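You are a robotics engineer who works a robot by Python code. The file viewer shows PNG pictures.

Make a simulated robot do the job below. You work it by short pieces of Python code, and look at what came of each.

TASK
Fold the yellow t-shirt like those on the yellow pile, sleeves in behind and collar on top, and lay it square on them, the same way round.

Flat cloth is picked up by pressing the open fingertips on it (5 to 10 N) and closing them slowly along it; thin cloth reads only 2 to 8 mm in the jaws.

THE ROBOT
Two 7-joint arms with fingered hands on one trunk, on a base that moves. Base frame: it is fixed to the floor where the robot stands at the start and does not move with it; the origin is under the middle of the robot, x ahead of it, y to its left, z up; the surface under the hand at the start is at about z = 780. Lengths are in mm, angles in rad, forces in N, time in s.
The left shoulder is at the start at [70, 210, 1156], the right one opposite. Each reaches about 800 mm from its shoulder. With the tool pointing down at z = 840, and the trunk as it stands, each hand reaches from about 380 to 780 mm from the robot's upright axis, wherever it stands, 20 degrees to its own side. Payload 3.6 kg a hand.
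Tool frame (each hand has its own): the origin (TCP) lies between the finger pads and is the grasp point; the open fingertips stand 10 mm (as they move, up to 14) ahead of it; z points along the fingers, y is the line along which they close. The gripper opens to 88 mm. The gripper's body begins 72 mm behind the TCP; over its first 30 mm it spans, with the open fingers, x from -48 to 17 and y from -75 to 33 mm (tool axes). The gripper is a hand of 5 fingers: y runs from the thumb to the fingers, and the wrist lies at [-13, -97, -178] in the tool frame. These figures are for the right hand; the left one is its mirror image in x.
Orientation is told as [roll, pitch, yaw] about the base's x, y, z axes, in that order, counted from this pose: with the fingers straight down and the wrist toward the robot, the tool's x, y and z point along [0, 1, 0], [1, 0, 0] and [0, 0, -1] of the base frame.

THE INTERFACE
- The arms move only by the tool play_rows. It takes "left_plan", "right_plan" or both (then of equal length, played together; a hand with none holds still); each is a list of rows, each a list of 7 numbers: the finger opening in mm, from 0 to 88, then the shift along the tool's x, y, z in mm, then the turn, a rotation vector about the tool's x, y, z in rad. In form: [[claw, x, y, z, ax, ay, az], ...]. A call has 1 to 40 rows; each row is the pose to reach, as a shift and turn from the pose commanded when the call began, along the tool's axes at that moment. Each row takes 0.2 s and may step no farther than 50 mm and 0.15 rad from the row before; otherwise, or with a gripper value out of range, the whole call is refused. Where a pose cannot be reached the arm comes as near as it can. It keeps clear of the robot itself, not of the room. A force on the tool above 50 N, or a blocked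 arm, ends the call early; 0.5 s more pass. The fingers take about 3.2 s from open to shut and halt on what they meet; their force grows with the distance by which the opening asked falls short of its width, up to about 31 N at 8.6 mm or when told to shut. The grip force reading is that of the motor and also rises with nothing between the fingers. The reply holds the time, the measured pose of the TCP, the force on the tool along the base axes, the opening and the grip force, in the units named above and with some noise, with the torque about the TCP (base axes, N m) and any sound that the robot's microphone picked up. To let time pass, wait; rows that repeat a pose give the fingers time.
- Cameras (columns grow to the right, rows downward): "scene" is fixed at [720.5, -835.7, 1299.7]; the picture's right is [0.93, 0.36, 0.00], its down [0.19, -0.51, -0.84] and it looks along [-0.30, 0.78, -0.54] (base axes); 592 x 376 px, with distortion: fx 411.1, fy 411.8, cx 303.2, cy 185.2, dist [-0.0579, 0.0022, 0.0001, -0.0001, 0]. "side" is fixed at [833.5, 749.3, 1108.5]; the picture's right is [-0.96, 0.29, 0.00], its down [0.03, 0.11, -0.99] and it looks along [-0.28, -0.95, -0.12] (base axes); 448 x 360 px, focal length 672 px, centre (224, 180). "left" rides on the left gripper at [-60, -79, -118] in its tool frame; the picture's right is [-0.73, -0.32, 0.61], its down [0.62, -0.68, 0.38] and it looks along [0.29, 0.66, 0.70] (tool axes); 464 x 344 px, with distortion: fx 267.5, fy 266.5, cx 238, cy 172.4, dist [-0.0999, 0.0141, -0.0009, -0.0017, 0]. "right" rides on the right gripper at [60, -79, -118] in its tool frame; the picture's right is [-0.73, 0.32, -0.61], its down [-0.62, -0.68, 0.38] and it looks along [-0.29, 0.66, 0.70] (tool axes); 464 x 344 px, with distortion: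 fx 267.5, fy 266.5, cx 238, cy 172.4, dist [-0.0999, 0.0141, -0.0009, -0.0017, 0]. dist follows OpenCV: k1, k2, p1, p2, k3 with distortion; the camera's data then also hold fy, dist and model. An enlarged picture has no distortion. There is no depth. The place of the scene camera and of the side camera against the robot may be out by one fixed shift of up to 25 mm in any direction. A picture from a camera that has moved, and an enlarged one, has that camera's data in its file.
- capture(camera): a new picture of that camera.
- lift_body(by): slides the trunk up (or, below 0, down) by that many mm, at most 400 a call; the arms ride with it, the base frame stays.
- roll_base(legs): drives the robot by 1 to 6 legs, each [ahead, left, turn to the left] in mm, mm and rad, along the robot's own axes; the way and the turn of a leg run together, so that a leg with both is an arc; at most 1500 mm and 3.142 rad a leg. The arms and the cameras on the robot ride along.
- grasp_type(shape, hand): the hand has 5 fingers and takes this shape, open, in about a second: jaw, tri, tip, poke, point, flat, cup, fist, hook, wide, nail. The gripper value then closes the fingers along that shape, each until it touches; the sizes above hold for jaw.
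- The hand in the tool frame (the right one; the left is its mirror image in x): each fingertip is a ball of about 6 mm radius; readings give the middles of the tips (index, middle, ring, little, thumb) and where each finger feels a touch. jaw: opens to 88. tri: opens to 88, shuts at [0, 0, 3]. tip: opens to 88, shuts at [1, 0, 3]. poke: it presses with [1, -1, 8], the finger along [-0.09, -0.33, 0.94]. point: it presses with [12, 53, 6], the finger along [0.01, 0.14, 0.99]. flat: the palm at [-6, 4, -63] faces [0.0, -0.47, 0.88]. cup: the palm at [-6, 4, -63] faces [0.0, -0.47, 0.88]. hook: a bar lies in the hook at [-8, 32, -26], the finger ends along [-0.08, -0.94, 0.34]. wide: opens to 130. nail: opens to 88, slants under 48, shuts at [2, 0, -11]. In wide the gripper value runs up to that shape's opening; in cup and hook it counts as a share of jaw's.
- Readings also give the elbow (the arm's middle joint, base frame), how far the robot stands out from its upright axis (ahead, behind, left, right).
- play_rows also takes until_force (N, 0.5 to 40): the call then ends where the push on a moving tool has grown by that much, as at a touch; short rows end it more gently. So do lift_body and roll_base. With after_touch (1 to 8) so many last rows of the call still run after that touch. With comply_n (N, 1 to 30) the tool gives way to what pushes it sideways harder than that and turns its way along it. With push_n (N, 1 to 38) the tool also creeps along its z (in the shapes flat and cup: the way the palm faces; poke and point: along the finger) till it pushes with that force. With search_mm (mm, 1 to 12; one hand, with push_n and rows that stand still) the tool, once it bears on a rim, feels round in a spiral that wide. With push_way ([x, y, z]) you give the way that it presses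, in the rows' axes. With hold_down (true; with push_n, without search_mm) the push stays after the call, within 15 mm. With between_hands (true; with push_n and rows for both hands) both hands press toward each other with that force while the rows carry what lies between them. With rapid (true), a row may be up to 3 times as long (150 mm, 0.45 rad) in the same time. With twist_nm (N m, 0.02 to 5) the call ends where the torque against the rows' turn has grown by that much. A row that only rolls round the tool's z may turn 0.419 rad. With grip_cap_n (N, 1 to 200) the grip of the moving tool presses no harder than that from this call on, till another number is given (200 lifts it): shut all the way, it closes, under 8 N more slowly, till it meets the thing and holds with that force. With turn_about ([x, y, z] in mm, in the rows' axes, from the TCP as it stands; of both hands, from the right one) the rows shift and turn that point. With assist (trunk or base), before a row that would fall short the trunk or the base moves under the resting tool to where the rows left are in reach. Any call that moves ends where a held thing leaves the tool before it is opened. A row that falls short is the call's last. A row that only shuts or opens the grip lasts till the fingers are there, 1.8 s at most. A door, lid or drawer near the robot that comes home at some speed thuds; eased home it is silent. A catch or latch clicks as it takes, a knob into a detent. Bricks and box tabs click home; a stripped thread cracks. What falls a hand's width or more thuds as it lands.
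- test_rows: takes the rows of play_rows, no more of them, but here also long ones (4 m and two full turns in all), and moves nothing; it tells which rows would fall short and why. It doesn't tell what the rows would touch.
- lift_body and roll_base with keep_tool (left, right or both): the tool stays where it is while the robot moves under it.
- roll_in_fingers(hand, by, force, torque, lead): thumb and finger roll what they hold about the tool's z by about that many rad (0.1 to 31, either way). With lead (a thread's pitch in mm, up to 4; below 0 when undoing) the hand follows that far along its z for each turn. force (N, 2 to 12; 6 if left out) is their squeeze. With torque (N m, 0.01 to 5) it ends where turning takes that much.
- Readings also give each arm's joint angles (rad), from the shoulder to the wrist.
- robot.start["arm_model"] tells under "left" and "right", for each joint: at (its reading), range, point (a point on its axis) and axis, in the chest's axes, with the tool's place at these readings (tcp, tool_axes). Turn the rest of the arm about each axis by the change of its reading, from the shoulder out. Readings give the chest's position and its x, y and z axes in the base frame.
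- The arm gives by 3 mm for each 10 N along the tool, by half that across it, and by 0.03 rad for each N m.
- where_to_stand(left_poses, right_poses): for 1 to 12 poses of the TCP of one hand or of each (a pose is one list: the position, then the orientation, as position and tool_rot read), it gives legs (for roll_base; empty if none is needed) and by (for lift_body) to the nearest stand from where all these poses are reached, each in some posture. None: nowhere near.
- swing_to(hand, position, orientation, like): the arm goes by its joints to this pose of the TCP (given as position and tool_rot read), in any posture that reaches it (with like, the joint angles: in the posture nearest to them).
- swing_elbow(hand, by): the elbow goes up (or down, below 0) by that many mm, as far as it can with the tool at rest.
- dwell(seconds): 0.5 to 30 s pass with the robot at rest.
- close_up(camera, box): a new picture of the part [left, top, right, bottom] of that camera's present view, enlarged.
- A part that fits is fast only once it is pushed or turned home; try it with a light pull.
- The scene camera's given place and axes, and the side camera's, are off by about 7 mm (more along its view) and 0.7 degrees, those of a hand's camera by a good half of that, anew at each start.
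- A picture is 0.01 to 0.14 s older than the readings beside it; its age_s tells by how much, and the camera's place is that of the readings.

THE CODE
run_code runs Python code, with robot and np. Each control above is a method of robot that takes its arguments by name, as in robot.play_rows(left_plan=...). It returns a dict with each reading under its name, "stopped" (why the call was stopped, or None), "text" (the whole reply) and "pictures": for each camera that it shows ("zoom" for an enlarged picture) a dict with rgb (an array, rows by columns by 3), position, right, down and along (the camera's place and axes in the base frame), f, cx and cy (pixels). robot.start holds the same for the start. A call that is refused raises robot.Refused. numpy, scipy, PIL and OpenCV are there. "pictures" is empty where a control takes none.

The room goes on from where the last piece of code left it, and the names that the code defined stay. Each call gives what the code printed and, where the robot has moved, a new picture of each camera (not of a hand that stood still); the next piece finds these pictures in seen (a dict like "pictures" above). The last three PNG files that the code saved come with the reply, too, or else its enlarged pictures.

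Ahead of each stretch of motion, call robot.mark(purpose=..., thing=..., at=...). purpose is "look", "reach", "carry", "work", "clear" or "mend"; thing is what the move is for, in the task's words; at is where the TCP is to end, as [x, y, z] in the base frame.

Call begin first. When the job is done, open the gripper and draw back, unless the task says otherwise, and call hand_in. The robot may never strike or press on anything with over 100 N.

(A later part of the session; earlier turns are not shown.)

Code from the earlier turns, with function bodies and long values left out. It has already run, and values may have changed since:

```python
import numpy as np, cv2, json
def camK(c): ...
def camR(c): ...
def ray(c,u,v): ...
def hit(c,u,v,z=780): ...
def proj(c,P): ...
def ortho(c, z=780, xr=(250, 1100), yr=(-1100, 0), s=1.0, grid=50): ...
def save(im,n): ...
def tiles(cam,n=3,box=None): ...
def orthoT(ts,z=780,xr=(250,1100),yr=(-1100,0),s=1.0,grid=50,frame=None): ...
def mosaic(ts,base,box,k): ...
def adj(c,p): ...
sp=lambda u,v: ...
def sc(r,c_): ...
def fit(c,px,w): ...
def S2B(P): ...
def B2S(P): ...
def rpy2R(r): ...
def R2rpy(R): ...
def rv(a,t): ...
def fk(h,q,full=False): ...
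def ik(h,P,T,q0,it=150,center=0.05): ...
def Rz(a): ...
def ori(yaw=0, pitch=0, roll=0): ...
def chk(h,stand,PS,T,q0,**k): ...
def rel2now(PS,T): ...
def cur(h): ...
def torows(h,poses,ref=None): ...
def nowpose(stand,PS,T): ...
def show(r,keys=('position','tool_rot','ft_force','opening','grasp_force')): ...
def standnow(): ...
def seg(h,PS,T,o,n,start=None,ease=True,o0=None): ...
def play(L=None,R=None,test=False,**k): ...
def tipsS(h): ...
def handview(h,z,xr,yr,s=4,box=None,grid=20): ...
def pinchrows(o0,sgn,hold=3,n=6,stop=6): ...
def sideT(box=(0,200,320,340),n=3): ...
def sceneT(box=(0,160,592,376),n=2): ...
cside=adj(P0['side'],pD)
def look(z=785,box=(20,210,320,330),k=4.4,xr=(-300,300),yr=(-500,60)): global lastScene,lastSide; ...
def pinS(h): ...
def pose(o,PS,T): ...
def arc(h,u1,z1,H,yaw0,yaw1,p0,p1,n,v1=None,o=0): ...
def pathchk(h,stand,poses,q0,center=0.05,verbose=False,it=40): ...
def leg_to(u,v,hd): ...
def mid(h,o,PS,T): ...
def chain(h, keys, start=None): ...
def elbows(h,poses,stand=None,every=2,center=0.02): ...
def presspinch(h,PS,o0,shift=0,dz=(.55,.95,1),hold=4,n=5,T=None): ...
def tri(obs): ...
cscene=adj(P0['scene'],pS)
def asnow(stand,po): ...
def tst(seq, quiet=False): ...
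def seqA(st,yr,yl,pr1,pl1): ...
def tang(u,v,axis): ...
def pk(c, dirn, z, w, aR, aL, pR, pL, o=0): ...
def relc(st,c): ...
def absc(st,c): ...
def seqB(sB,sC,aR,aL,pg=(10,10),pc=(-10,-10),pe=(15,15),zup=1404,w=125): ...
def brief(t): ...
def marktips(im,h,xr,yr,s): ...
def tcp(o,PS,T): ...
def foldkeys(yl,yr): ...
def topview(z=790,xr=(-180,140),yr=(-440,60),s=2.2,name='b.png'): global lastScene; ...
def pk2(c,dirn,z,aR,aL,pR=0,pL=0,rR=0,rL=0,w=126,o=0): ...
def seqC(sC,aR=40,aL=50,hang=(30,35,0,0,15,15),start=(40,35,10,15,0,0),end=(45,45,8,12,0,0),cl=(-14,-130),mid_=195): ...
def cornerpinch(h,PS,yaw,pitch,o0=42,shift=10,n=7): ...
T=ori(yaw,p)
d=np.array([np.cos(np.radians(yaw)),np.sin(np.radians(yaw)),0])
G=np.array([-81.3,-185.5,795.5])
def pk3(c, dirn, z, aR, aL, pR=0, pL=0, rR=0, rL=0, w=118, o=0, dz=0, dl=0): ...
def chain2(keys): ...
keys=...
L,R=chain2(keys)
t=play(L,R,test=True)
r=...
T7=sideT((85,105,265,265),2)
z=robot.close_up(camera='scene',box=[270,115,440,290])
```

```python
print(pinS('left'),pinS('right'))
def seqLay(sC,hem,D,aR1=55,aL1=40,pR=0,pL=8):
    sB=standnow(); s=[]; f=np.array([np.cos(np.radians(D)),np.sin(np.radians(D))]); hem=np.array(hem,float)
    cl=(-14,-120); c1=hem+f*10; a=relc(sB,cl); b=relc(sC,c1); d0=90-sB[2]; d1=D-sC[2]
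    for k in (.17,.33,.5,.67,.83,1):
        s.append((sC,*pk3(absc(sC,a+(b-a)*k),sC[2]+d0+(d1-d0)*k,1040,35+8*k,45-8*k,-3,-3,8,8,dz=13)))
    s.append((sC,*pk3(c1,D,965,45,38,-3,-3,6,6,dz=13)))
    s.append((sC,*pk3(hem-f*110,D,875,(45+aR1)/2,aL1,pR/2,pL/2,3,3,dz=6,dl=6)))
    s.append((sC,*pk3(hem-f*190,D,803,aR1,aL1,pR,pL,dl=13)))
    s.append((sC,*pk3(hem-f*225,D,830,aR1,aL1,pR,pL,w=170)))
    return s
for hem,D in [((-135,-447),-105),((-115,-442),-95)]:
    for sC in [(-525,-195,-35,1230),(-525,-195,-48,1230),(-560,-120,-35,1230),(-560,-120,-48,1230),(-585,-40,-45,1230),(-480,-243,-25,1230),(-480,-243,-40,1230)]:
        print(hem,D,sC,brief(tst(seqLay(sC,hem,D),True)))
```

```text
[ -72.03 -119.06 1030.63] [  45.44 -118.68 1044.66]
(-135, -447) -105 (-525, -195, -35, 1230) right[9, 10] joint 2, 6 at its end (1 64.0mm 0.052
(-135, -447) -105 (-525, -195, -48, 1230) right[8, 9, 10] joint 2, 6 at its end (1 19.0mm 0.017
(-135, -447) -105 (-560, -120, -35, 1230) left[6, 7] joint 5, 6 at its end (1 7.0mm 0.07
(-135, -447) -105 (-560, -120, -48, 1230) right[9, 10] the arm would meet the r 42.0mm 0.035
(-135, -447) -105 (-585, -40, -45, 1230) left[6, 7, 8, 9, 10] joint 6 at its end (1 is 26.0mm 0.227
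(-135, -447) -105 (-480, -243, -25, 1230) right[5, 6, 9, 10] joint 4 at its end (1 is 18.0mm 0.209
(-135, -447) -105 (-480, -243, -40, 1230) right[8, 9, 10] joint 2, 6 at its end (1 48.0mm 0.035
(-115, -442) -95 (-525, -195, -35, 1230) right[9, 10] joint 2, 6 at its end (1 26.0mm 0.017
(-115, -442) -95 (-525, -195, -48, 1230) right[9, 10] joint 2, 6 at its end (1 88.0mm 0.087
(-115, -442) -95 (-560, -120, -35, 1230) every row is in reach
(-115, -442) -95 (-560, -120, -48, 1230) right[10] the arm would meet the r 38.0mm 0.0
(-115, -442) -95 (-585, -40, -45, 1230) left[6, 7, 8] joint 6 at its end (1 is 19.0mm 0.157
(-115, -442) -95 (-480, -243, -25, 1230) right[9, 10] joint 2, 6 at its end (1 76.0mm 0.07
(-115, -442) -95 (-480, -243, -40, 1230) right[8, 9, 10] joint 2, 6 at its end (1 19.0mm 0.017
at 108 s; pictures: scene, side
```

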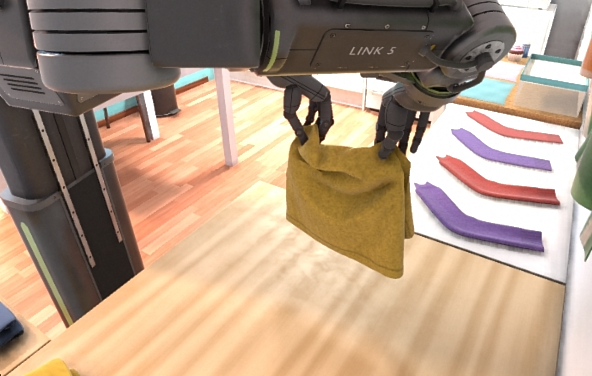

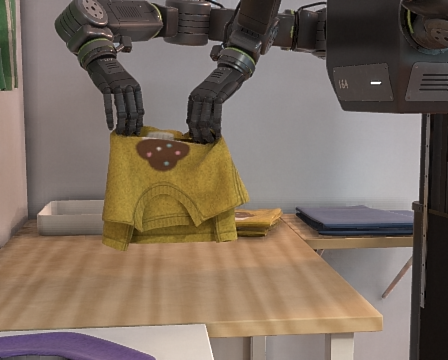

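```python
for hem,D,sC in [((-122,-444),-97,(-566,-122,-35,1230)),((-122,-444),-97,(-566,-122,-38,1230)),((-115,-442),-95,(-566,-122,-36,1230))]:
    t=tst(seqLay(sC,hem,D),True); print(hem,D,sC,brief(t))
    if 'short' not in t: break
print(hem,D,sC)
sB=standnow(); f=np.array([np.cos(np.radians(D)),np.sin(np.radians(D))]); hem=np.array(hem,float)
cl=np.array([-13.3,-119]); c1=hem-f*25; a=relc(sB,cl); b=relc(sC,c1); d0=90-sB[2]; d1=D-sC[2]
N=24; L=[];R=[]
for i in range(1,N+1):
    s=i/N; k=0.35*s+0.65*(3*s*s-2*s**3)
    l,r_=pk3(absc(sB,a+(b-a)*k),sB[2]+d0+(d1-d0)*k,1038,35+8*k,45-8*k,-3,-3,8,8,w=117,dz=14); L.append(l);R.append(r_)
t=play(L,R,test=True)
if 'short' not in t['text']:
    robot.mark(purpose='carry',thing='folded yellow t-shirt',at=list(R[-1][1]))
    r=play(L,R); print(B2S(r['right_elbow']),B2S(r['left_elbow']))
```

```text
(-122, -444) -97 (-566, -122, -35, 1230) every row is in reach
(-122, -444) -97 (-566, -122, -35, 1230)
every row is in reach
left fingertips at the last pose, as now bent (base frame): [[706.0, -323.0, 1030.0], [721.0, -323.0, 1029.0], [733.0, -321.0, 1030.0], [749.0, -322.0, 1038.0], [712.0, -309.0, 1034.0]]
right fingertips at the last pose, as now bent (base frame): [[622.0, -372.0, 1041.0], [614.0, -385.0, 1040.0], [605.0, -397.0, 1043.0], [602.0, -410.0, 1052.0], [607.0, -369.0, 1048.0]]
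stopped: None clock 114.5
left S [  77.3  -40.7 1033.6] rot [ -8.1   2.7 -97.1] F [-1.0, -1.6, 0.9] open 3.6 g 31.0 q [ 1.6   0.23 -1.73  0.78  2.31 -1.39 -1.22]
right S [ -11.5 -126.6 1046. ] rot [  8.2   2.7 -17.2] F [1.2, -0.1, -0.8] open 5.5 g 31.1 q [ 2.08  0.29 -2.12  2.02  1.22 -1.18  2.19]
base [122.9, -375.9, 0.029] chest [126.3, -372.7, 1230.6]
[ -81.59 -417.03 1364.  ] [-186.99  101.75 1235.  ]
at 115 s; pictures: scene, right, left, side
```

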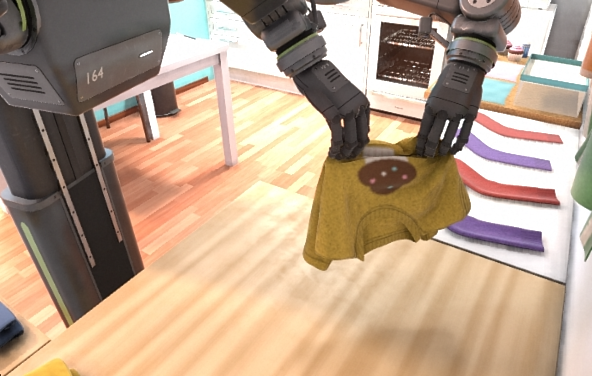

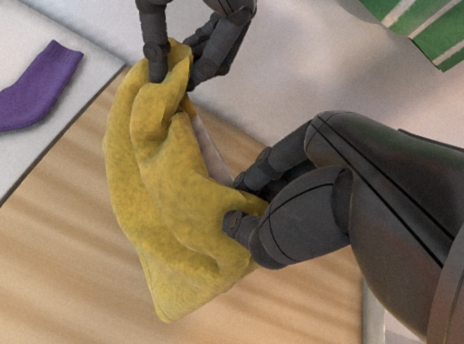

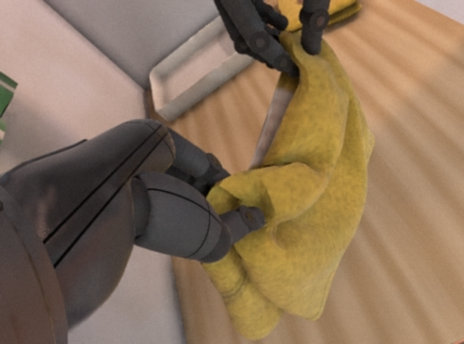

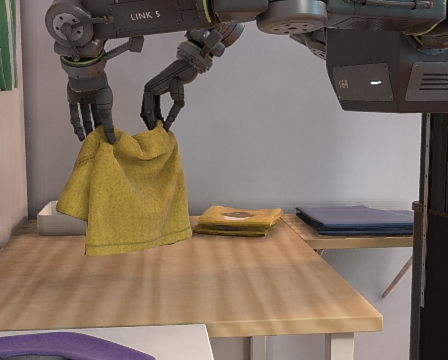

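```python
lg=leg_to(*sC[:3]); print(lg)
robot.mark(purpose='carry',thing='folded yellow t-shirt',at=list(S2B((-120,-420,1040))))
r=show(robot.roll_base(legs=[lg])); print(standnow(),pinS('left'),pinS('right'))
T8=sideT((120,100,330,270),2); save(mosaic(T8,cside,(120,100,330,270),4.5),'a.png')
```

```text
[-109.85495671220778, 103.95977378664034, -0.8779062374865807]
stopped: None clock 117.3
left S [ -58.3 -423.5 1033.7] rot [  -8.1    2.8 -147. ] F [-1.4, 0.0, 1.0] open 3.4 g 31.1 q [ 1.6   0.23 -1.73  0.78  2.31 -1.39 -1.22]
right S [-180.9 -410.9 1046. ] rot [  8.2   2.7 -67.2] F [1.1, -0.8, -0.8] open 5.5 g 31.0 q [ 2.08  0.29 -2.12  2.02  1.22 -1.18  2.19]
base [58.8, -240.8, -0.842] chest [65.9, -241.1, 1230.6]
(np.float64(-568.1755929628805), np.float64(-125.73522005102342), np.float64(-34.6455653920372), np.float64(1230.6)) [ -61.86 -426.89 1031.48] [-177.8  -414.68 1043.79]
at 118 s; pictures: scene, right, left, side, a.png
```

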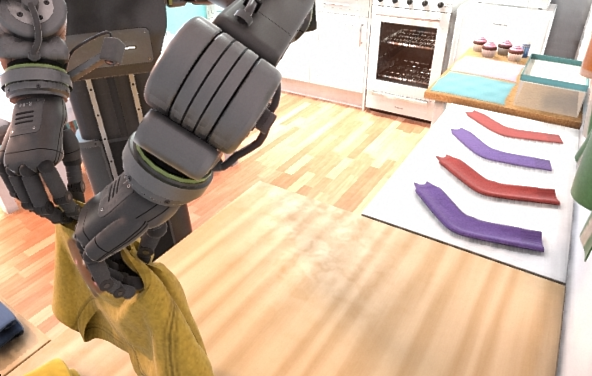

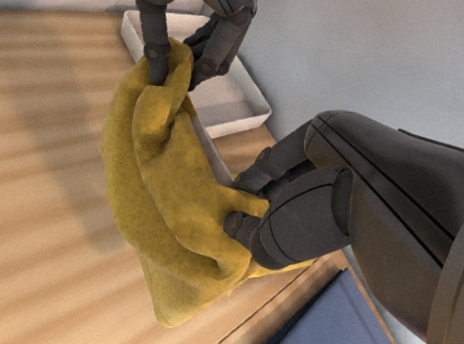

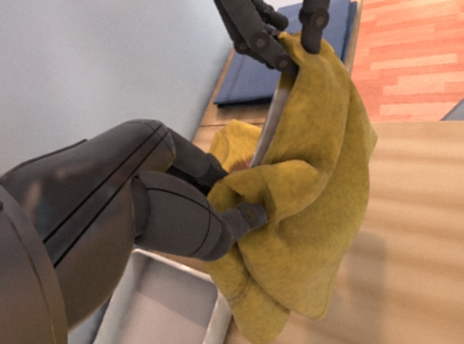

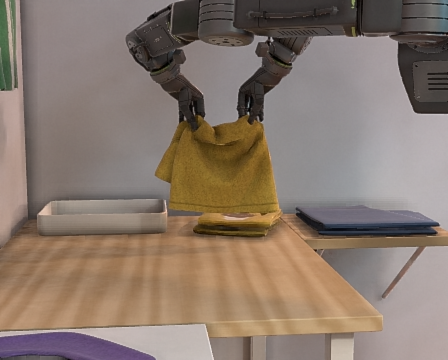

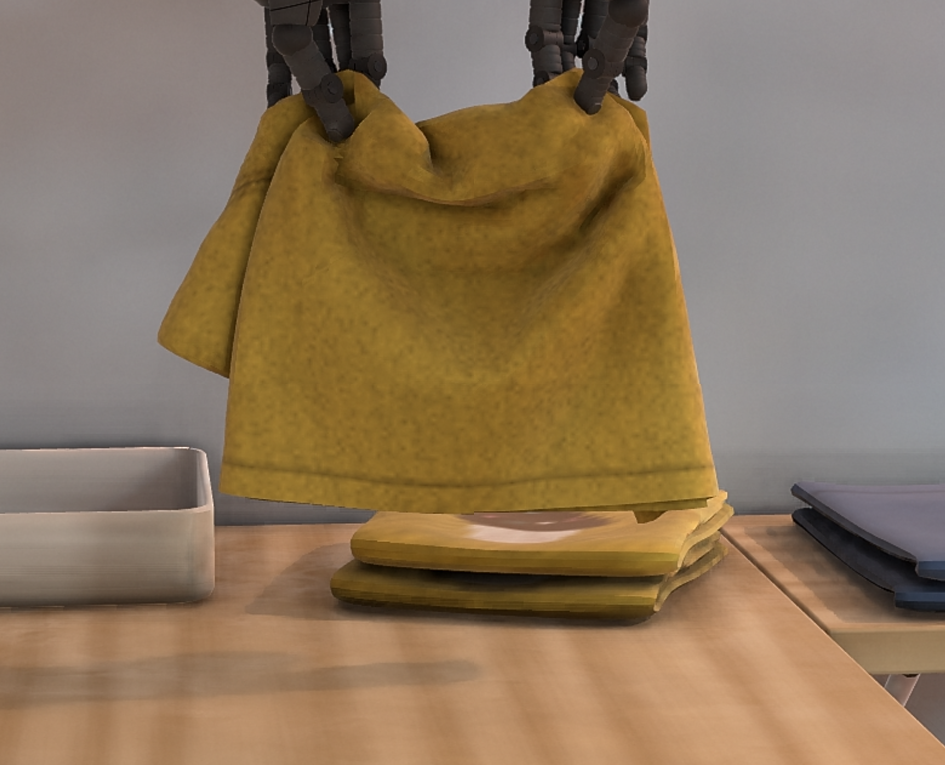

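```python
keys=[(pk3(hem-f*2,D,985,44,38,-3,-3,7,7,w=117,dz=14),4),(pk3(hem-f*10,D,955,45,38,-3,-2,6,6,w=117,dz=13),2),(pk3(hem-f*50,D,930,46,38,-2,0,5,5,w=117,dz=11,dl=2),3),
      (pk3(hem-f*120,D,872,50,40,0,4,3,3,w=117,dz=6,dl=6),4),(pk3(hem-f*172,D,826,54,40,0,7,1,1,w=117,dz=2,dl=11),3),(pk3(hem-f*190,D,804,55,40,0,8,w=117,dl=13),2)]
L,R=chain2(keys)
t=play(L,R,test=True)
if 'short' not in t['text']:
    robot.mark(purpose='mend',thing='folded yellow t-shirt',at=list(R[-1][1]))
    r=play(L,R); print(B2S(r['right_elbow']),B2S(r['left_elbow']))
    look(z=795,box=(90,200,320,320),k=5,xr=(-330,130),yr=(-540,0))
```

```text
every row is in reach
left fingertips at the last pose, as now bent (base frame): [[534.0, -504.0, 803.0], [545.0, -513.0, 804.0], [558.0, -522.0, 807.0], [562.0, -535.0, 816.0], [544.0, -494.0, 805.0]]
right fingertips at the last pose, as now bent (base frame): [[448.0, -455.0, 802.0], [437.0, -463.0, 802.0], [421.0, -465.0, 806.0], [410.0, -472.0, 817.0], [436.0, -446.0, 807.0]]
stopped: None clock 123.1
left S [ -37.5 -264.   804.7] rot [  -0.1   -8.  -150.5] F [-0.6, 0.3, 1.0] open 2.6 g 30.5 q [ 1.11  0.63 -1.64  0.96  2.33 -1.12 -1.84]
right S [-159.2 -238.   806.4] rot [  0.1  -0.1 -55.6] F [0.7, -1.3, 1.5] open 4.8 g 31.2 q [ 1.25 -0.23 -2.1   1.45  0.68 -1.41  2.16]
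base [58.8, -241.0, -0.841] chest [66.9, -240.2, 1230.5]
[-353.85 -414.2  1125.  ] [-110.77    3.97 1111.  ]
at 123 s; pictures: scene, right, left, side, a.png, b.png
```

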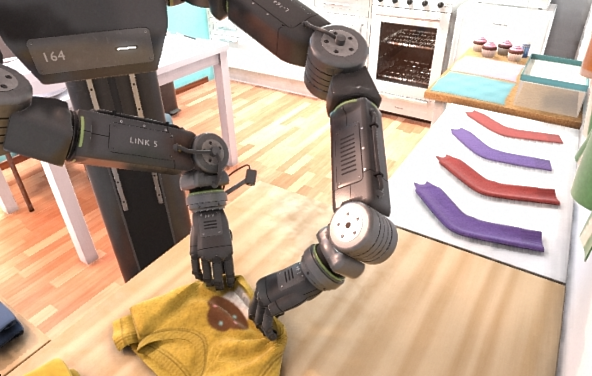

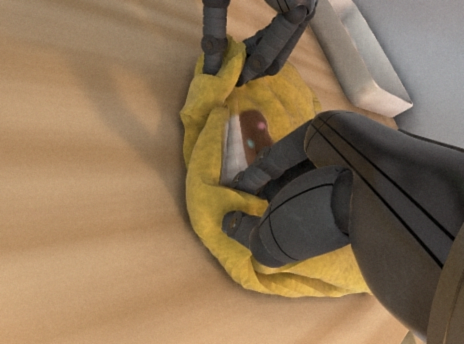

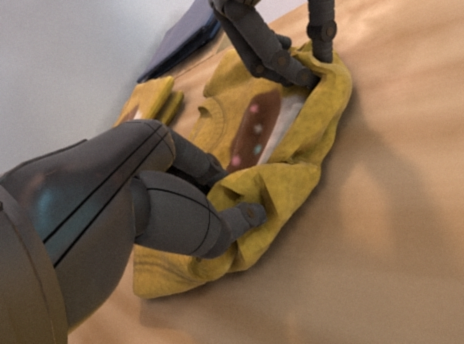

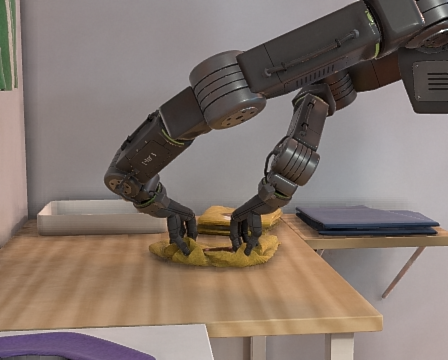

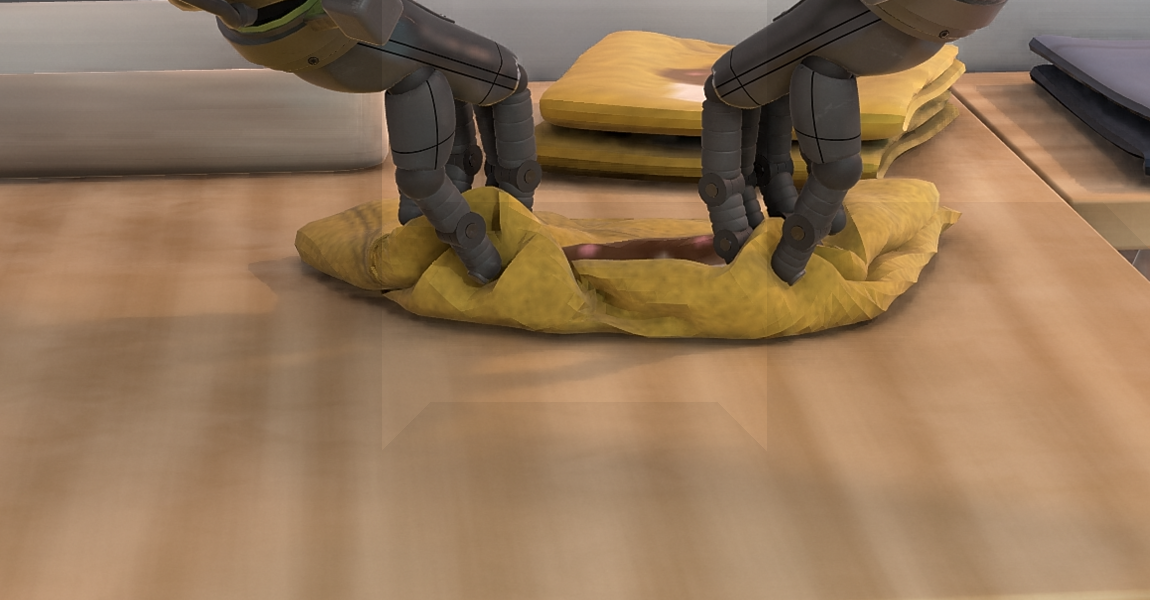

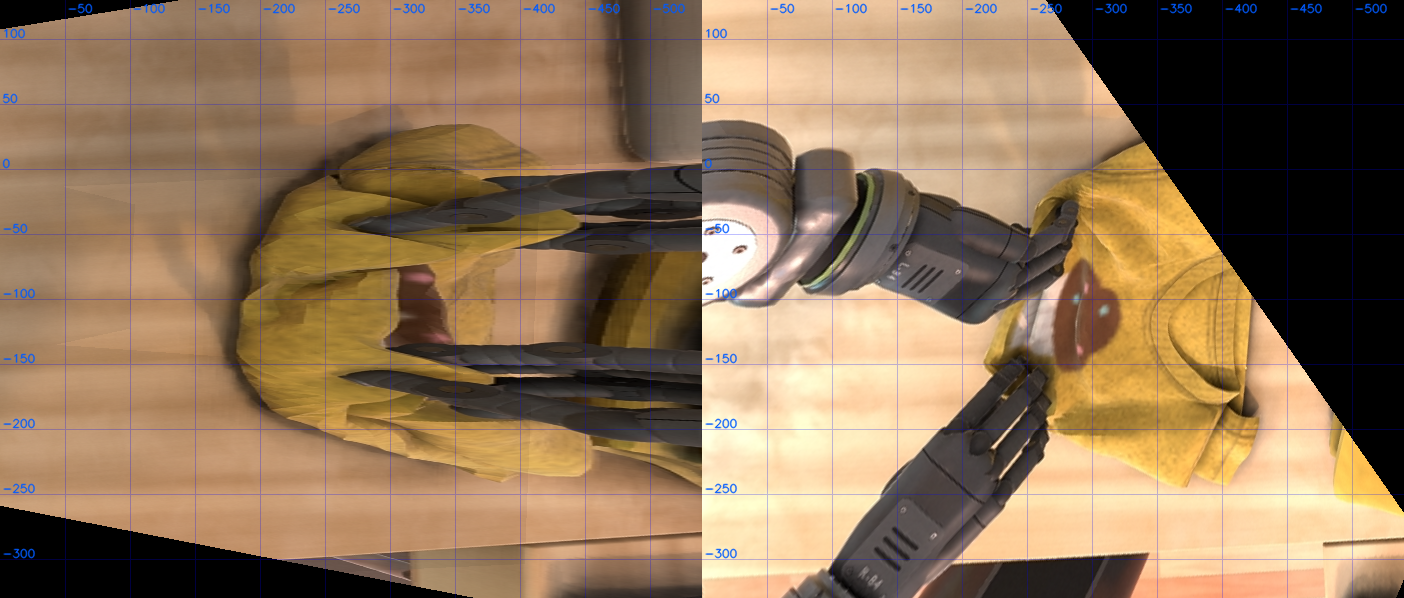

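```python
keys=[(pk3(hem-f*194,D,808,55,40,0,8,w=121,dl=13,o=16),2),(pk3(hem-f*200,D,822,57,38,0,5,w=132,dl=13,o=34),3),(pk3(hem-f*185,D,880,68,25,0,0,w=175,dl=5,o=40),4)]
L,R=chain2(keys)
t=play(L,R,test=True)
if 'short' not in t['text']:
    robot.mark(purpose='clear',thing='folded yellow t-shirt',at=list(R[-1][1]))
    r=play(L,R)
    look(z=795,box=(90,200,320,320),k=5,xr=(-330,130),yr=(-540,-100))
    TR9=tiles('right',2,(0,0,320,344)); TL9=tiles('left',2,(160,0,464,344)); xr,yr_=(-300,80),(-500,-180)
    save(np.hstack([orthoT(TR9,797,xr=xr,yr=yr_,s=2.2,frame=S2B,grid=25),orthoT(TL9,797,xr=xr,yr=yr_,s=2.2,frame=S2B,grid=25)]),'e.png')
```

```text
every row is in reach
left fingertips at the last pose, as now bent (base frame): [[560.0, -519.0, 877.0], [573.0, -525.0, 879.0], [587.0, -532.0, 882.0], [595.0, -543.0, 893.0], [567.0, -507.0, 882.0]]
right fingertips at the last pose, as now bent (base frame): [[419.0, -451.0, 877.0], [407.0, -463.0, 877.0], [394.0, -467.0, 882.0], [384.0, -476.0, 893.0], [405.0, -445.0, 883.0]]
stopped: None clock 126.2
left S [ -11.4 -271.2  882.2] rot [   0.1   -0.1 -135.9] F [-0.1, -0.2, -0.2] open 38.4 g 0.0 q [ 1.34  0.78 -1.76  1.28  2.19 -0.93 -1.35]
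right S [-190.3 -245.2  881.5] rot [ -0.1  -0.1 -42.7] F [0.0, 0.0, -0.2] open 39.8 g 0.0 q [ 1.48 -0.1  -2.06  1.84  0.73 -1.42  2.1 ]
base [58.8, -241.0, -0.841] chest [67.2, -240.3, 1230.0]
at 126 s; pictures: scene, right, left, side, a.png, b.png, e.png
```

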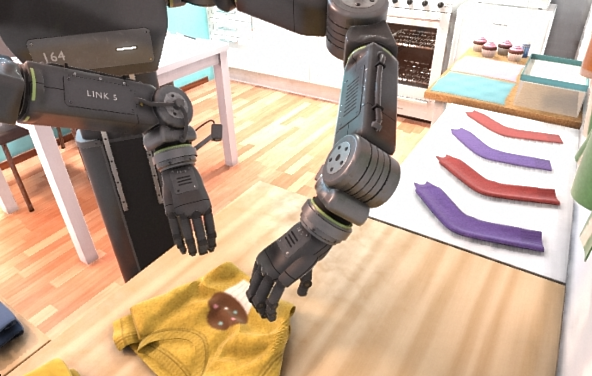

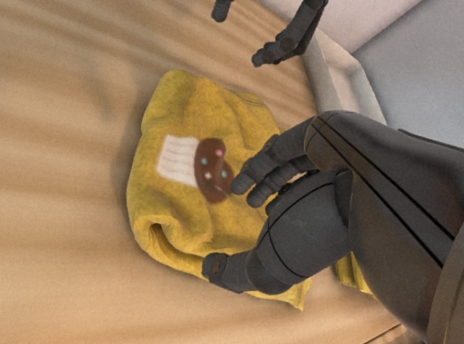

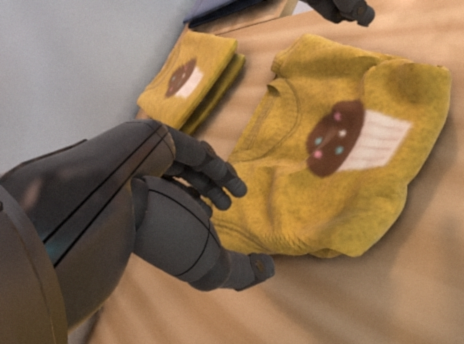

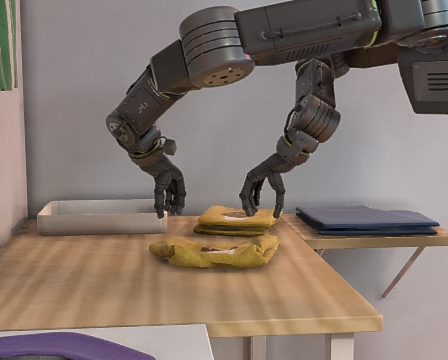

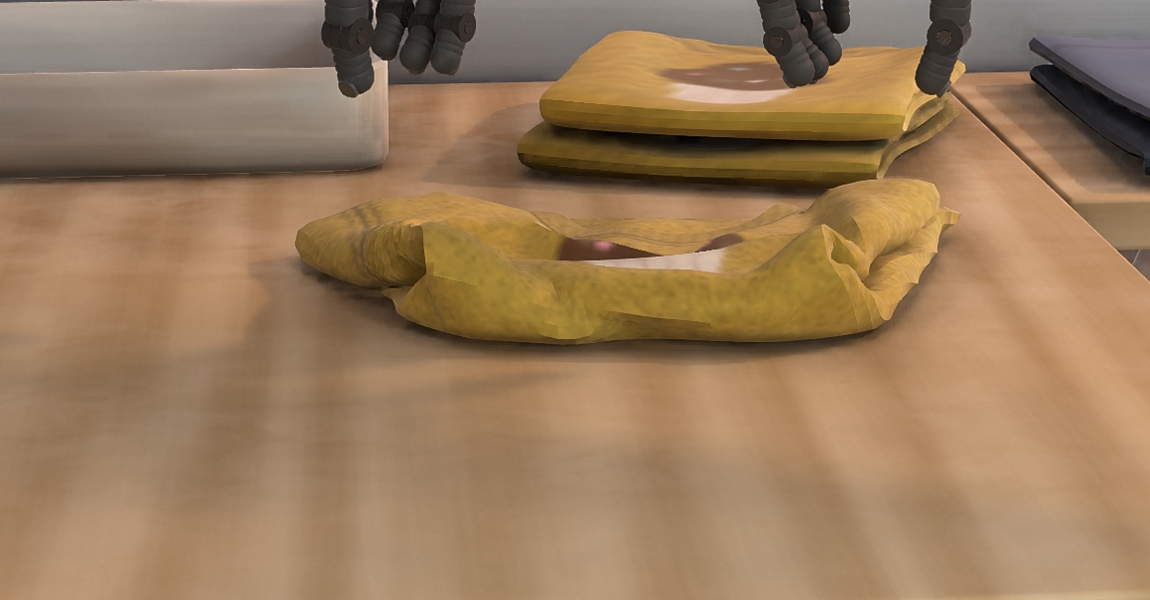

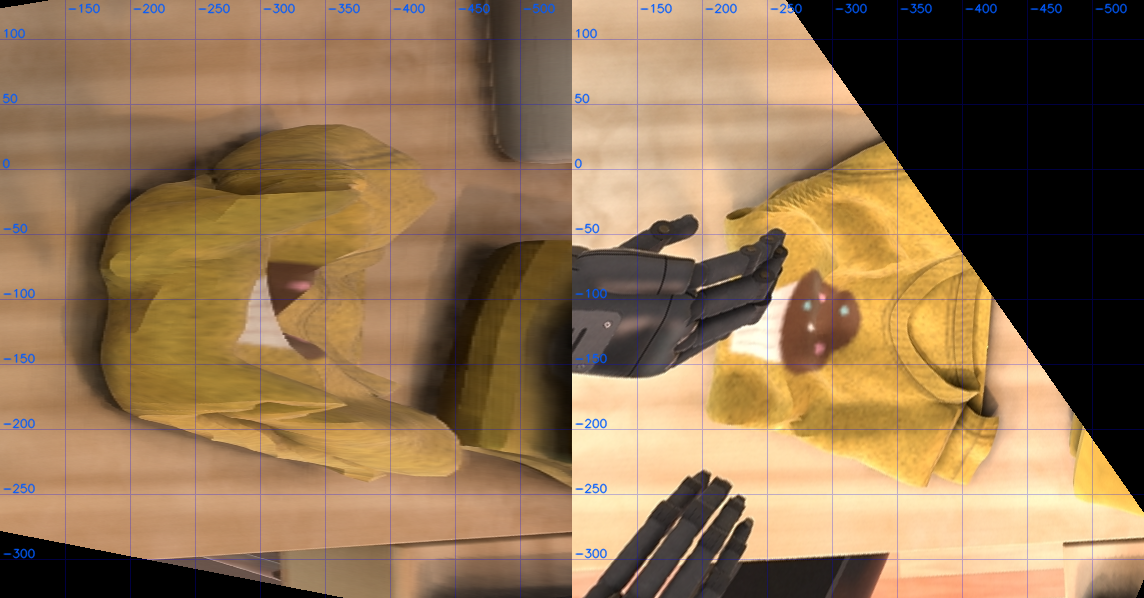

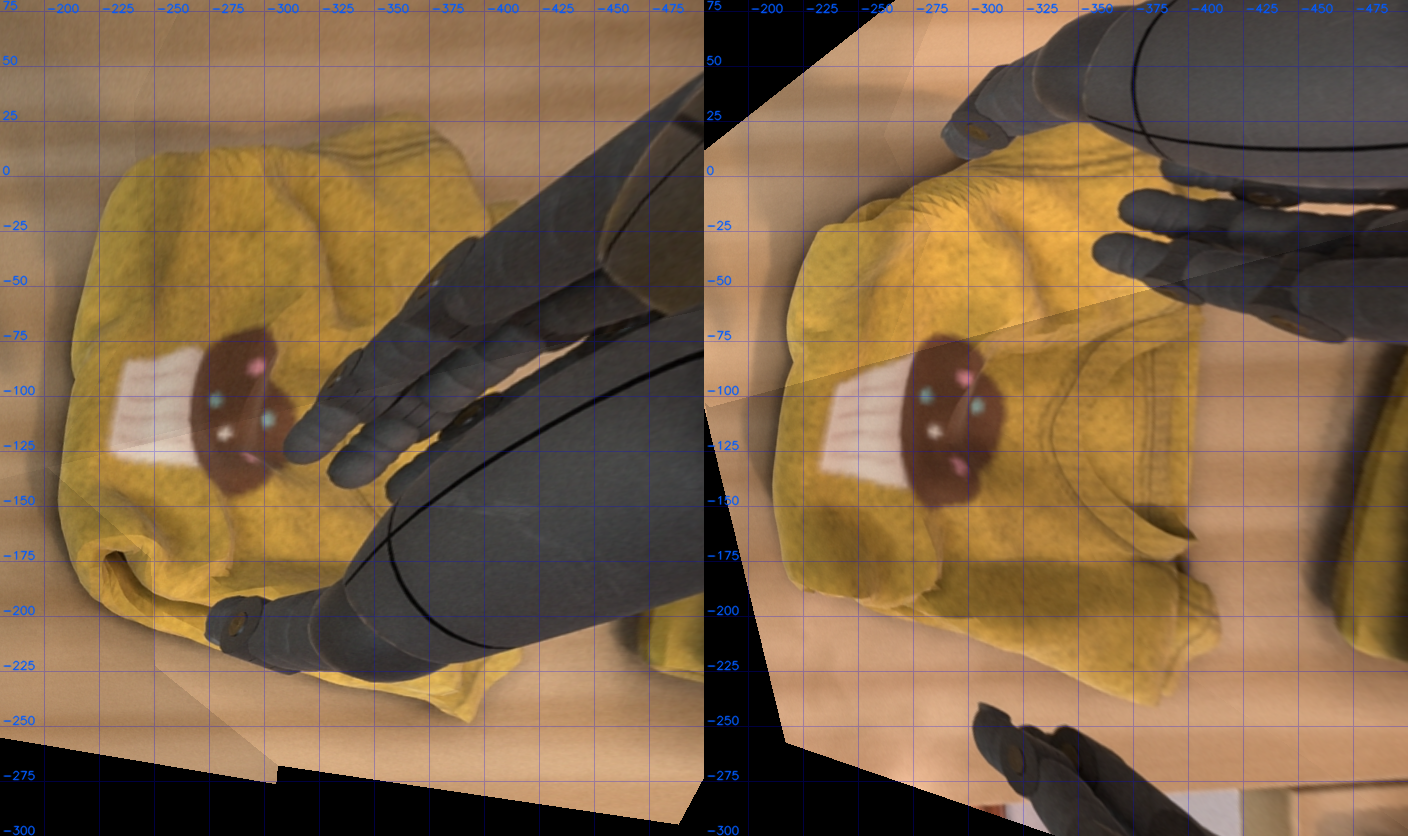

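```python
L=chain('left',[(tcp(44,(-18,-372,862),ori(-92,0)),13)])
R=chain('right',[(tcp(44,(-215,-345,880),ori(25,0)),7),(tcp(44,(-205,-385,865),ori(68,0)),6)])
def flipkeys(l0,r0,l1,r1,yl,yr,H=(150,150),pl=25,pr=-25,z1=812,w=None):
    Lk=[];Rk=[]
    for s,hh,n in[(.01,.17,2),(.14,.55,3),(.33,.9,3),(.5,1,3),(.68,.82,3),(.87,.42,3),(1,0,3)]:
        for K,a,b,y,p,Hh in((Lk,l0,l1,yl,pl,H[0]),(Rk,r0,r1,yr,pr,H[1])):
            a=np.array(a,float);b=np.array(b,float); P=a[:2]+(b[:2]-a[:2])*s; zb=a[2]+(z1-a[2])*s
            yy=y if np.isscalar(y) else y[0]+(y[1]-y[0])*s
            K.append((pose(0,(*P,zb+Hh*hh),ori(yy,p*s)),n))
    return Lk,Rk
Lk,Rk=flipkeys((-18,-380,805),(-203,-375,805),(25,-60),(-160,-30),-92,(68,85))
print(brief(robot.test_rows(left_plan=torows('left',L+[k for k,_ in Lk]),right_plan=torows('right',R+[k for k,_ in Rk]))['text']))
t=play(L,R,test=True)
if 'short' not in t['text']:
    robot.mark(purpose='mend',thing='shoulders of the yellow t-shirt',at=list(R[-1][1]))
    r=play(L,R); print(B2S(r['right_elbow']),B2S(r['left_elbow']))
    z=robot.close_up(camera='right',box=[40,80,330,330]); save(cv2.resize(z['pictures']['zoom']['rgb'],None,fx=2,fy=2,interpolation=cv2.INTER_CUBIC),'a.png')
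    TR9=tiles('right',2,(0,0,320,344)); TL9=tiles('left',2,(160,0,464,344)); xr,yr_=(-300,80),(-470,-250)
    save(np.hstack([orthoT(TR9,808,xr=xr,yr=yr_,s=2.5,frame=S2B,grid=25),orthoT(TL9,808,xr=xr,yr=yr_,s=2.5,frame=S2B,grid=25)]),'e.png')
```

```text
right[19, 20] joint 2 at its end (1 is 30.0mm 0.035
every row is in reach
left fingertips at the last pose, as now bent (base frame): [[531.0, -634.0, 858.0], [545.0, -637.0, 858.0], [558.0, -641.0, 862.0], [570.0, -647.0, 872.0], [550.0, -584.0, 859.0]]
right fingertips at the last pose, as now bent (base frame): [[369.0, -555.0, 862.0], [380.0, -563.0, 862.0], [391.0, -571.0, 865.0], [403.0, -577.0, 875.0], [343.0, -600.0, 863.0]]
stopped: None clock 130.4
left S [ -17.7 -371.6  861.4] rot [   0.1   -0.2 -105.6] F [0.0, 0.4, 0.1] open 42.2 g 0.0 q [ 1.44  0.55 -2.01  1.26  1.99 -0.45 -0.56]
right S [-204.9 -384.6  865. ] rot [ 0.5 -0.1 54.3] F [0.2, -0.2, -0.4] open 43.2 g 0.0 q [ 1.75  0.22 -2.51  1.57 -0.09  0.41  1.42]
base [58.8, -241.0, -0.841] chest [66.7, -241.4, 1231.7]
[-412.58 -549.9  1263.  ] [ -92.58  -32.77 1184.  ]
at 130 s; pictures: scene, right, left, side, a.png, e.png
```

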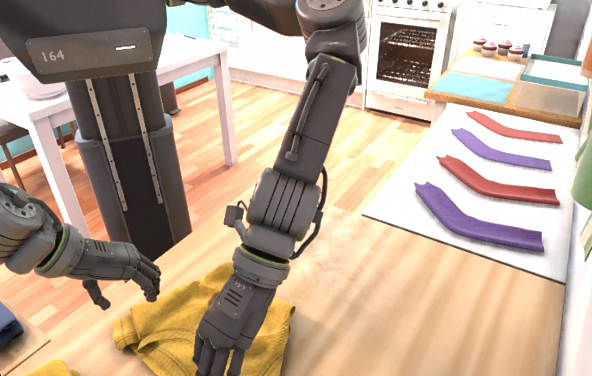

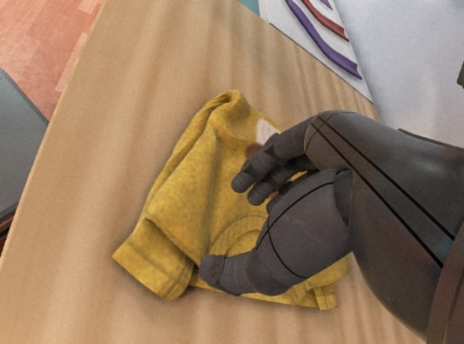

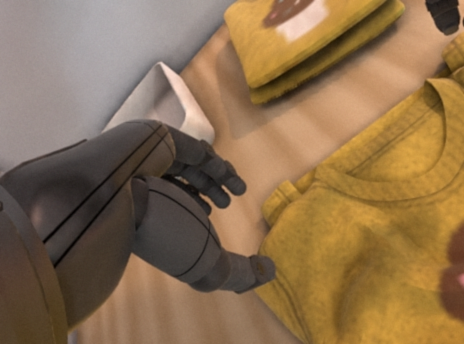

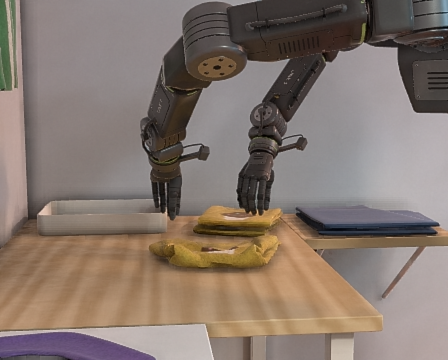

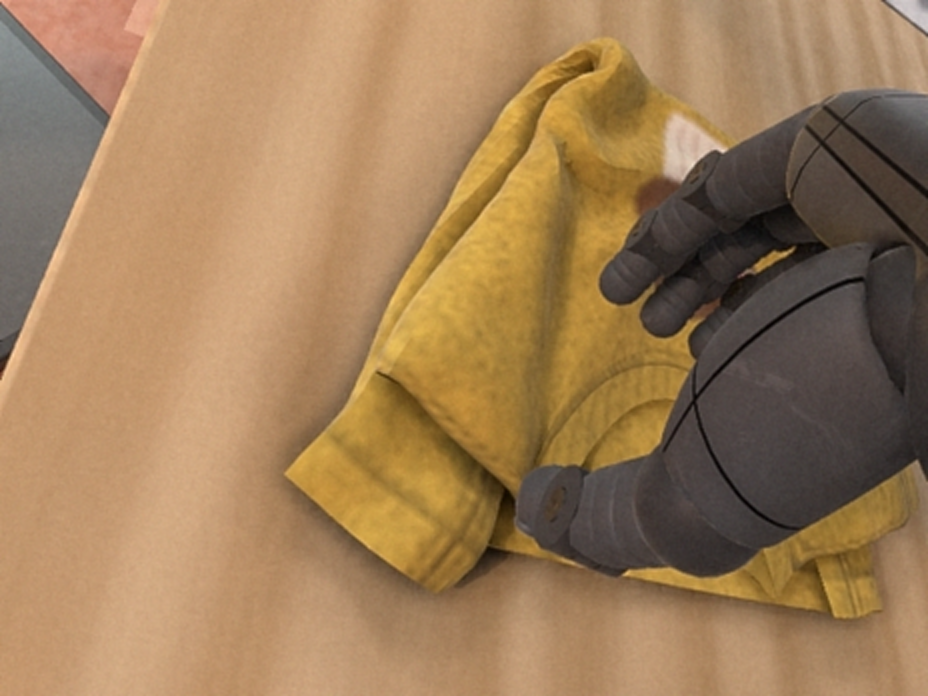

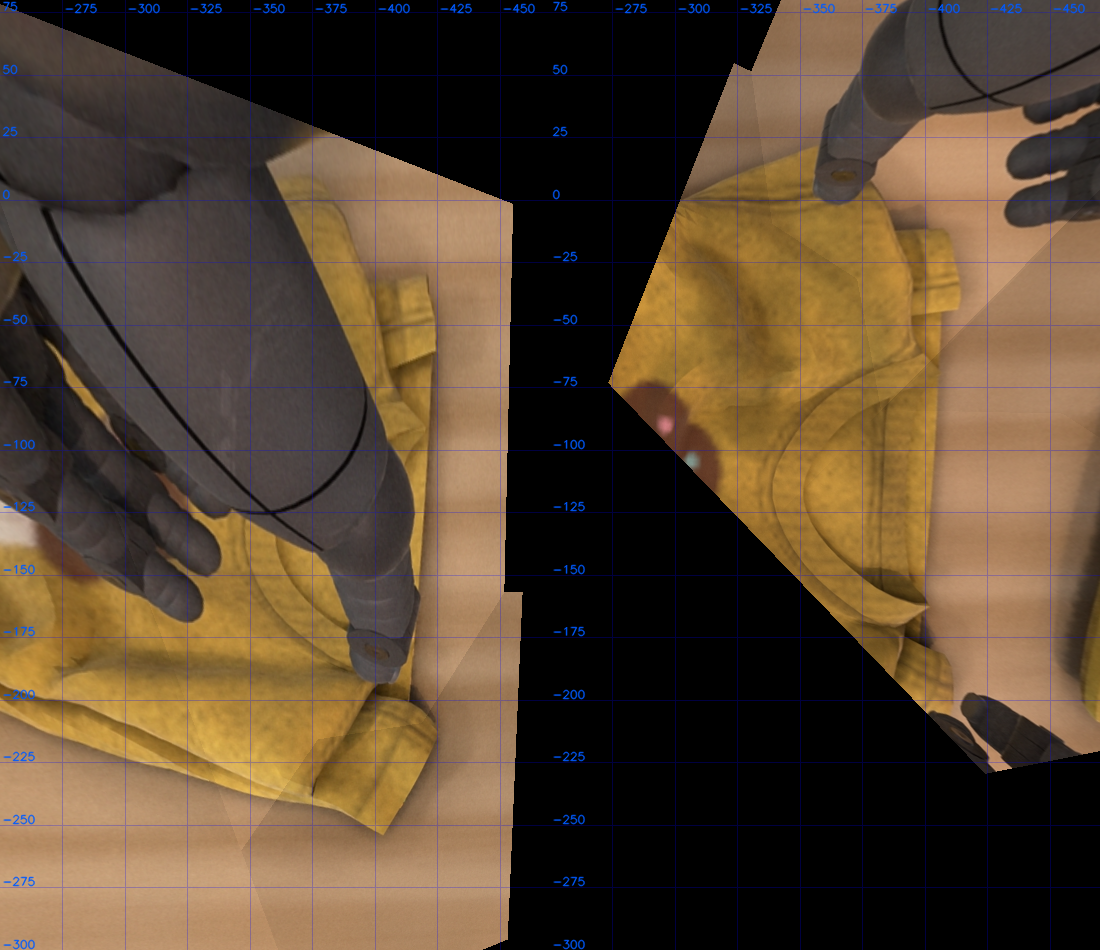

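```python
st=standnow()
for zz in (150,230,300):
    print(zz,[relc(st,B2S(hit(seen['right'],u,v,zz))).round() for u,v in[(2,72),(25,96),(48,121),(3,220)]], [relc(st,B2S(hit(seen['right'],u,v,zz))).round() for u,v in[(10,212)]])
print('leg rel',relc(st,(-298,-14)),relc(st,(-298,22)))
print('near shoulder corner',B2S(tri([(seen['right'],146,216),(cscene,130,308)])))
print('near collar tip',B2S(tri([(seen['left'],428,80),(cscene,136,350)])))
print('far tip',B2S(tri([(seen['left'],312,175),(seen['right'],298,299)])))
print('far hem flap',B2S(tri([(seen['left'],262,203),(seen['right'],338,308)])))
print('near hem corner',B2S(tri([(seen['right'],112,256),(cscene,114,321)])))
z=robot.close_up(camera='right',box=[0,40,120,250]); z=robot.close_up(camera='scene',box=[90,250,310,376]); z=robot.close_up(camera='left',box=[230,130,400,330])
```

```text
150 [array([-190.,  248.]), array([-88., 254.]), array([ 15., 258.]), array([200.,  -5.])] [array([192.,  18.])]
230 [array([-133.,  215.]), array([-41., 221.]), array([ 53., 224.]), array([220., -14.])] [array([213.,   7.])]
300 [array([-83., 186.]), array([  0., 191.]), array([ 86., 194.]), array([237., -22.])] [array([231.,  -2.])]
leg rel [158.2  244.99] [137.76 274.62]
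near shoulder corner [-236.74 -373.16  803.71]
near collar tip [-173.66 -411.92  790.99]
far tip [ -60.27 -415.12  783.87]
far hem flap [ -11.04 -421.21  794.95]
near hem corner [-249.54 -399.17  787.63]
at 130 s; pictures: 562_zoom.png, 563_zoom.png, 564_zoom.png
```

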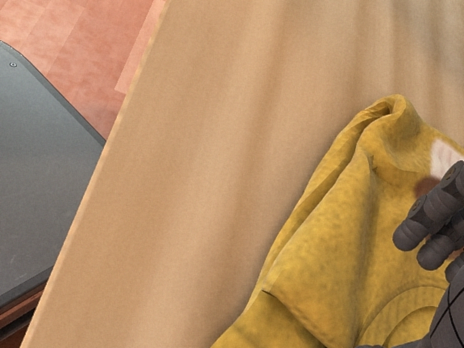

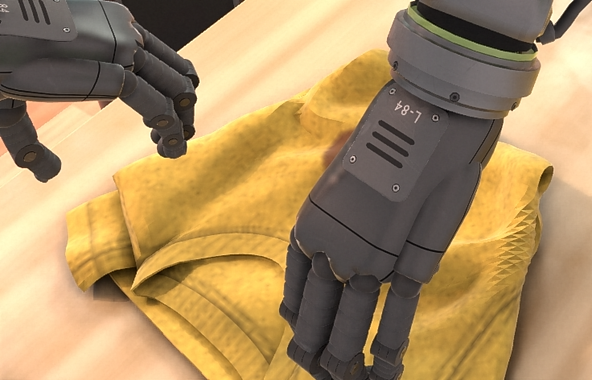

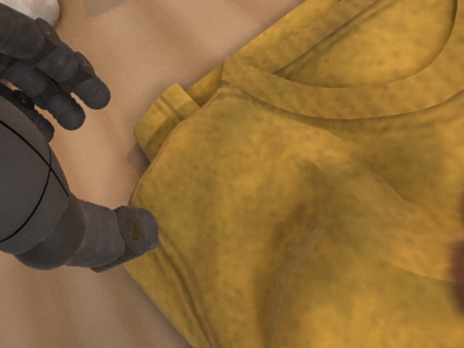

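```python
for pr,yr1 in[(-15,85),(-8,85),(0,85),(-10,100)]:
    Lk,Rk=flipkeys((-23,-382,804),(-198,-369,804),(3,-44),(-172,-34),-87,(63,yr1),pr=pr,H=(160,160))
    t=robot.test_rows(left_plan=torows('left',[k for k,_ in Lk]),right_plan=torows('right',[k for k,_ in Rk]))['text']; print(pr,yr1,brief(t))
    if 'short' not in t: break
def softpinch(h,PS,T,o0,n=7,down=4,shift=0):
    d=T[:,1].copy(); d[2]=0; P=S2B(PS)
    ps=chain(h,[((o0,P+[0,0,18],T),down-1),((o0,P,T),2)])
    return ps+[(o0*(1-i/n),P+d*shift*i/n,T) for i in range(1,n+1)]+[(0,P+d*shift,T)]
L=softpinch('left',(-24,-377,806),ori(-87,-3),44,shift=-6); R=softpinch('right',(-200,-373,806),ori(63,3),44)
t=play(L,R,test=True)
if 'short' not in t['text']:
    robot.mark(purpose='mend',thing='shoulders of the yellow t-shirt',at=list(R[-1][1]))
    r=play(L,R); print(r['left_fingertips'],r['right_fingertips'],pinS('left'),pinS('right'))
    z=robot.close_up(camera='scene',box=[90,250,310,376]); z=robot.close_up(camera='left',box=[150,130,340,310]); z=robot.close_up(camera='right',box=[100,130,320,320])
```

```text
-15 85 right[7] the arm would meet the r 76.0mm 0.07
-8 85 right[7] the arm would meet the r 56.0mm 0.052
0 85 right[7] the arm would meet the r 38.0mm 0.017
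-10 100 right[7] the arm would meet the r 76.0mm 0.07
every row is in reach
left fingertips at the last pose, as now bent (base frame): [[527.0, -633.0, 801.0], [541.0, -637.0, 801.0], [554.0, -640.0, 805.0], [567.0, -644.0, 815.0], [542.0, -580.0, 805.0]]
right fingertips at the last pose, as now bent (base frame): [[379.0, -545.0, 804.0], [390.0, -553.0, 804.0], [401.0, -562.0, 807.0], [412.0, -570.0, 818.0], [347.0, -590.0, 802.0]]
stopped: None clock 134.5
left S [ -24.3 -370.9  806.2] rot [  -0.1    3.2 -100.6] F [-0.2, -0.5, 0.4] open 3.4 g 30.7 q [ 1.37  0.45 -2.08  1.16  1.91 -0.38 -0.4 ]
right S [-200.  -373.4  805.9] rot [-0.3 -3.1 49.2] F [0.4, -0.2, 0.2] open 5.5 g 30.9 q [ 1.55  0.23 -2.44  1.46 -0.08  0.32  1.35]
base [58.8, -241.0, -0.841] chest [66.6, -241.5, 1231.7]
[[-6.5, 10.7, 3.9], [10.7, 6.3, 2.1], [22.8, 2.9, 0.6], [36.4, 4.9, -9.1], [-2.5, -0.9, -1.6]] [[4.6, 9.8, 3.1], [-9.7, 6.4, 1.6], [-22.8, 3.6, -0.1], [-35.5, 5.2, -10.0], [-0.3, 2.1, -2.5]] [ -24.   -375.77  803.92] [-197.71 -368.82  804.17]
at 135 s; pictures: scene, right, left, side, 571_zoom.png, 572_zoom.png, 573_zoom.png
```

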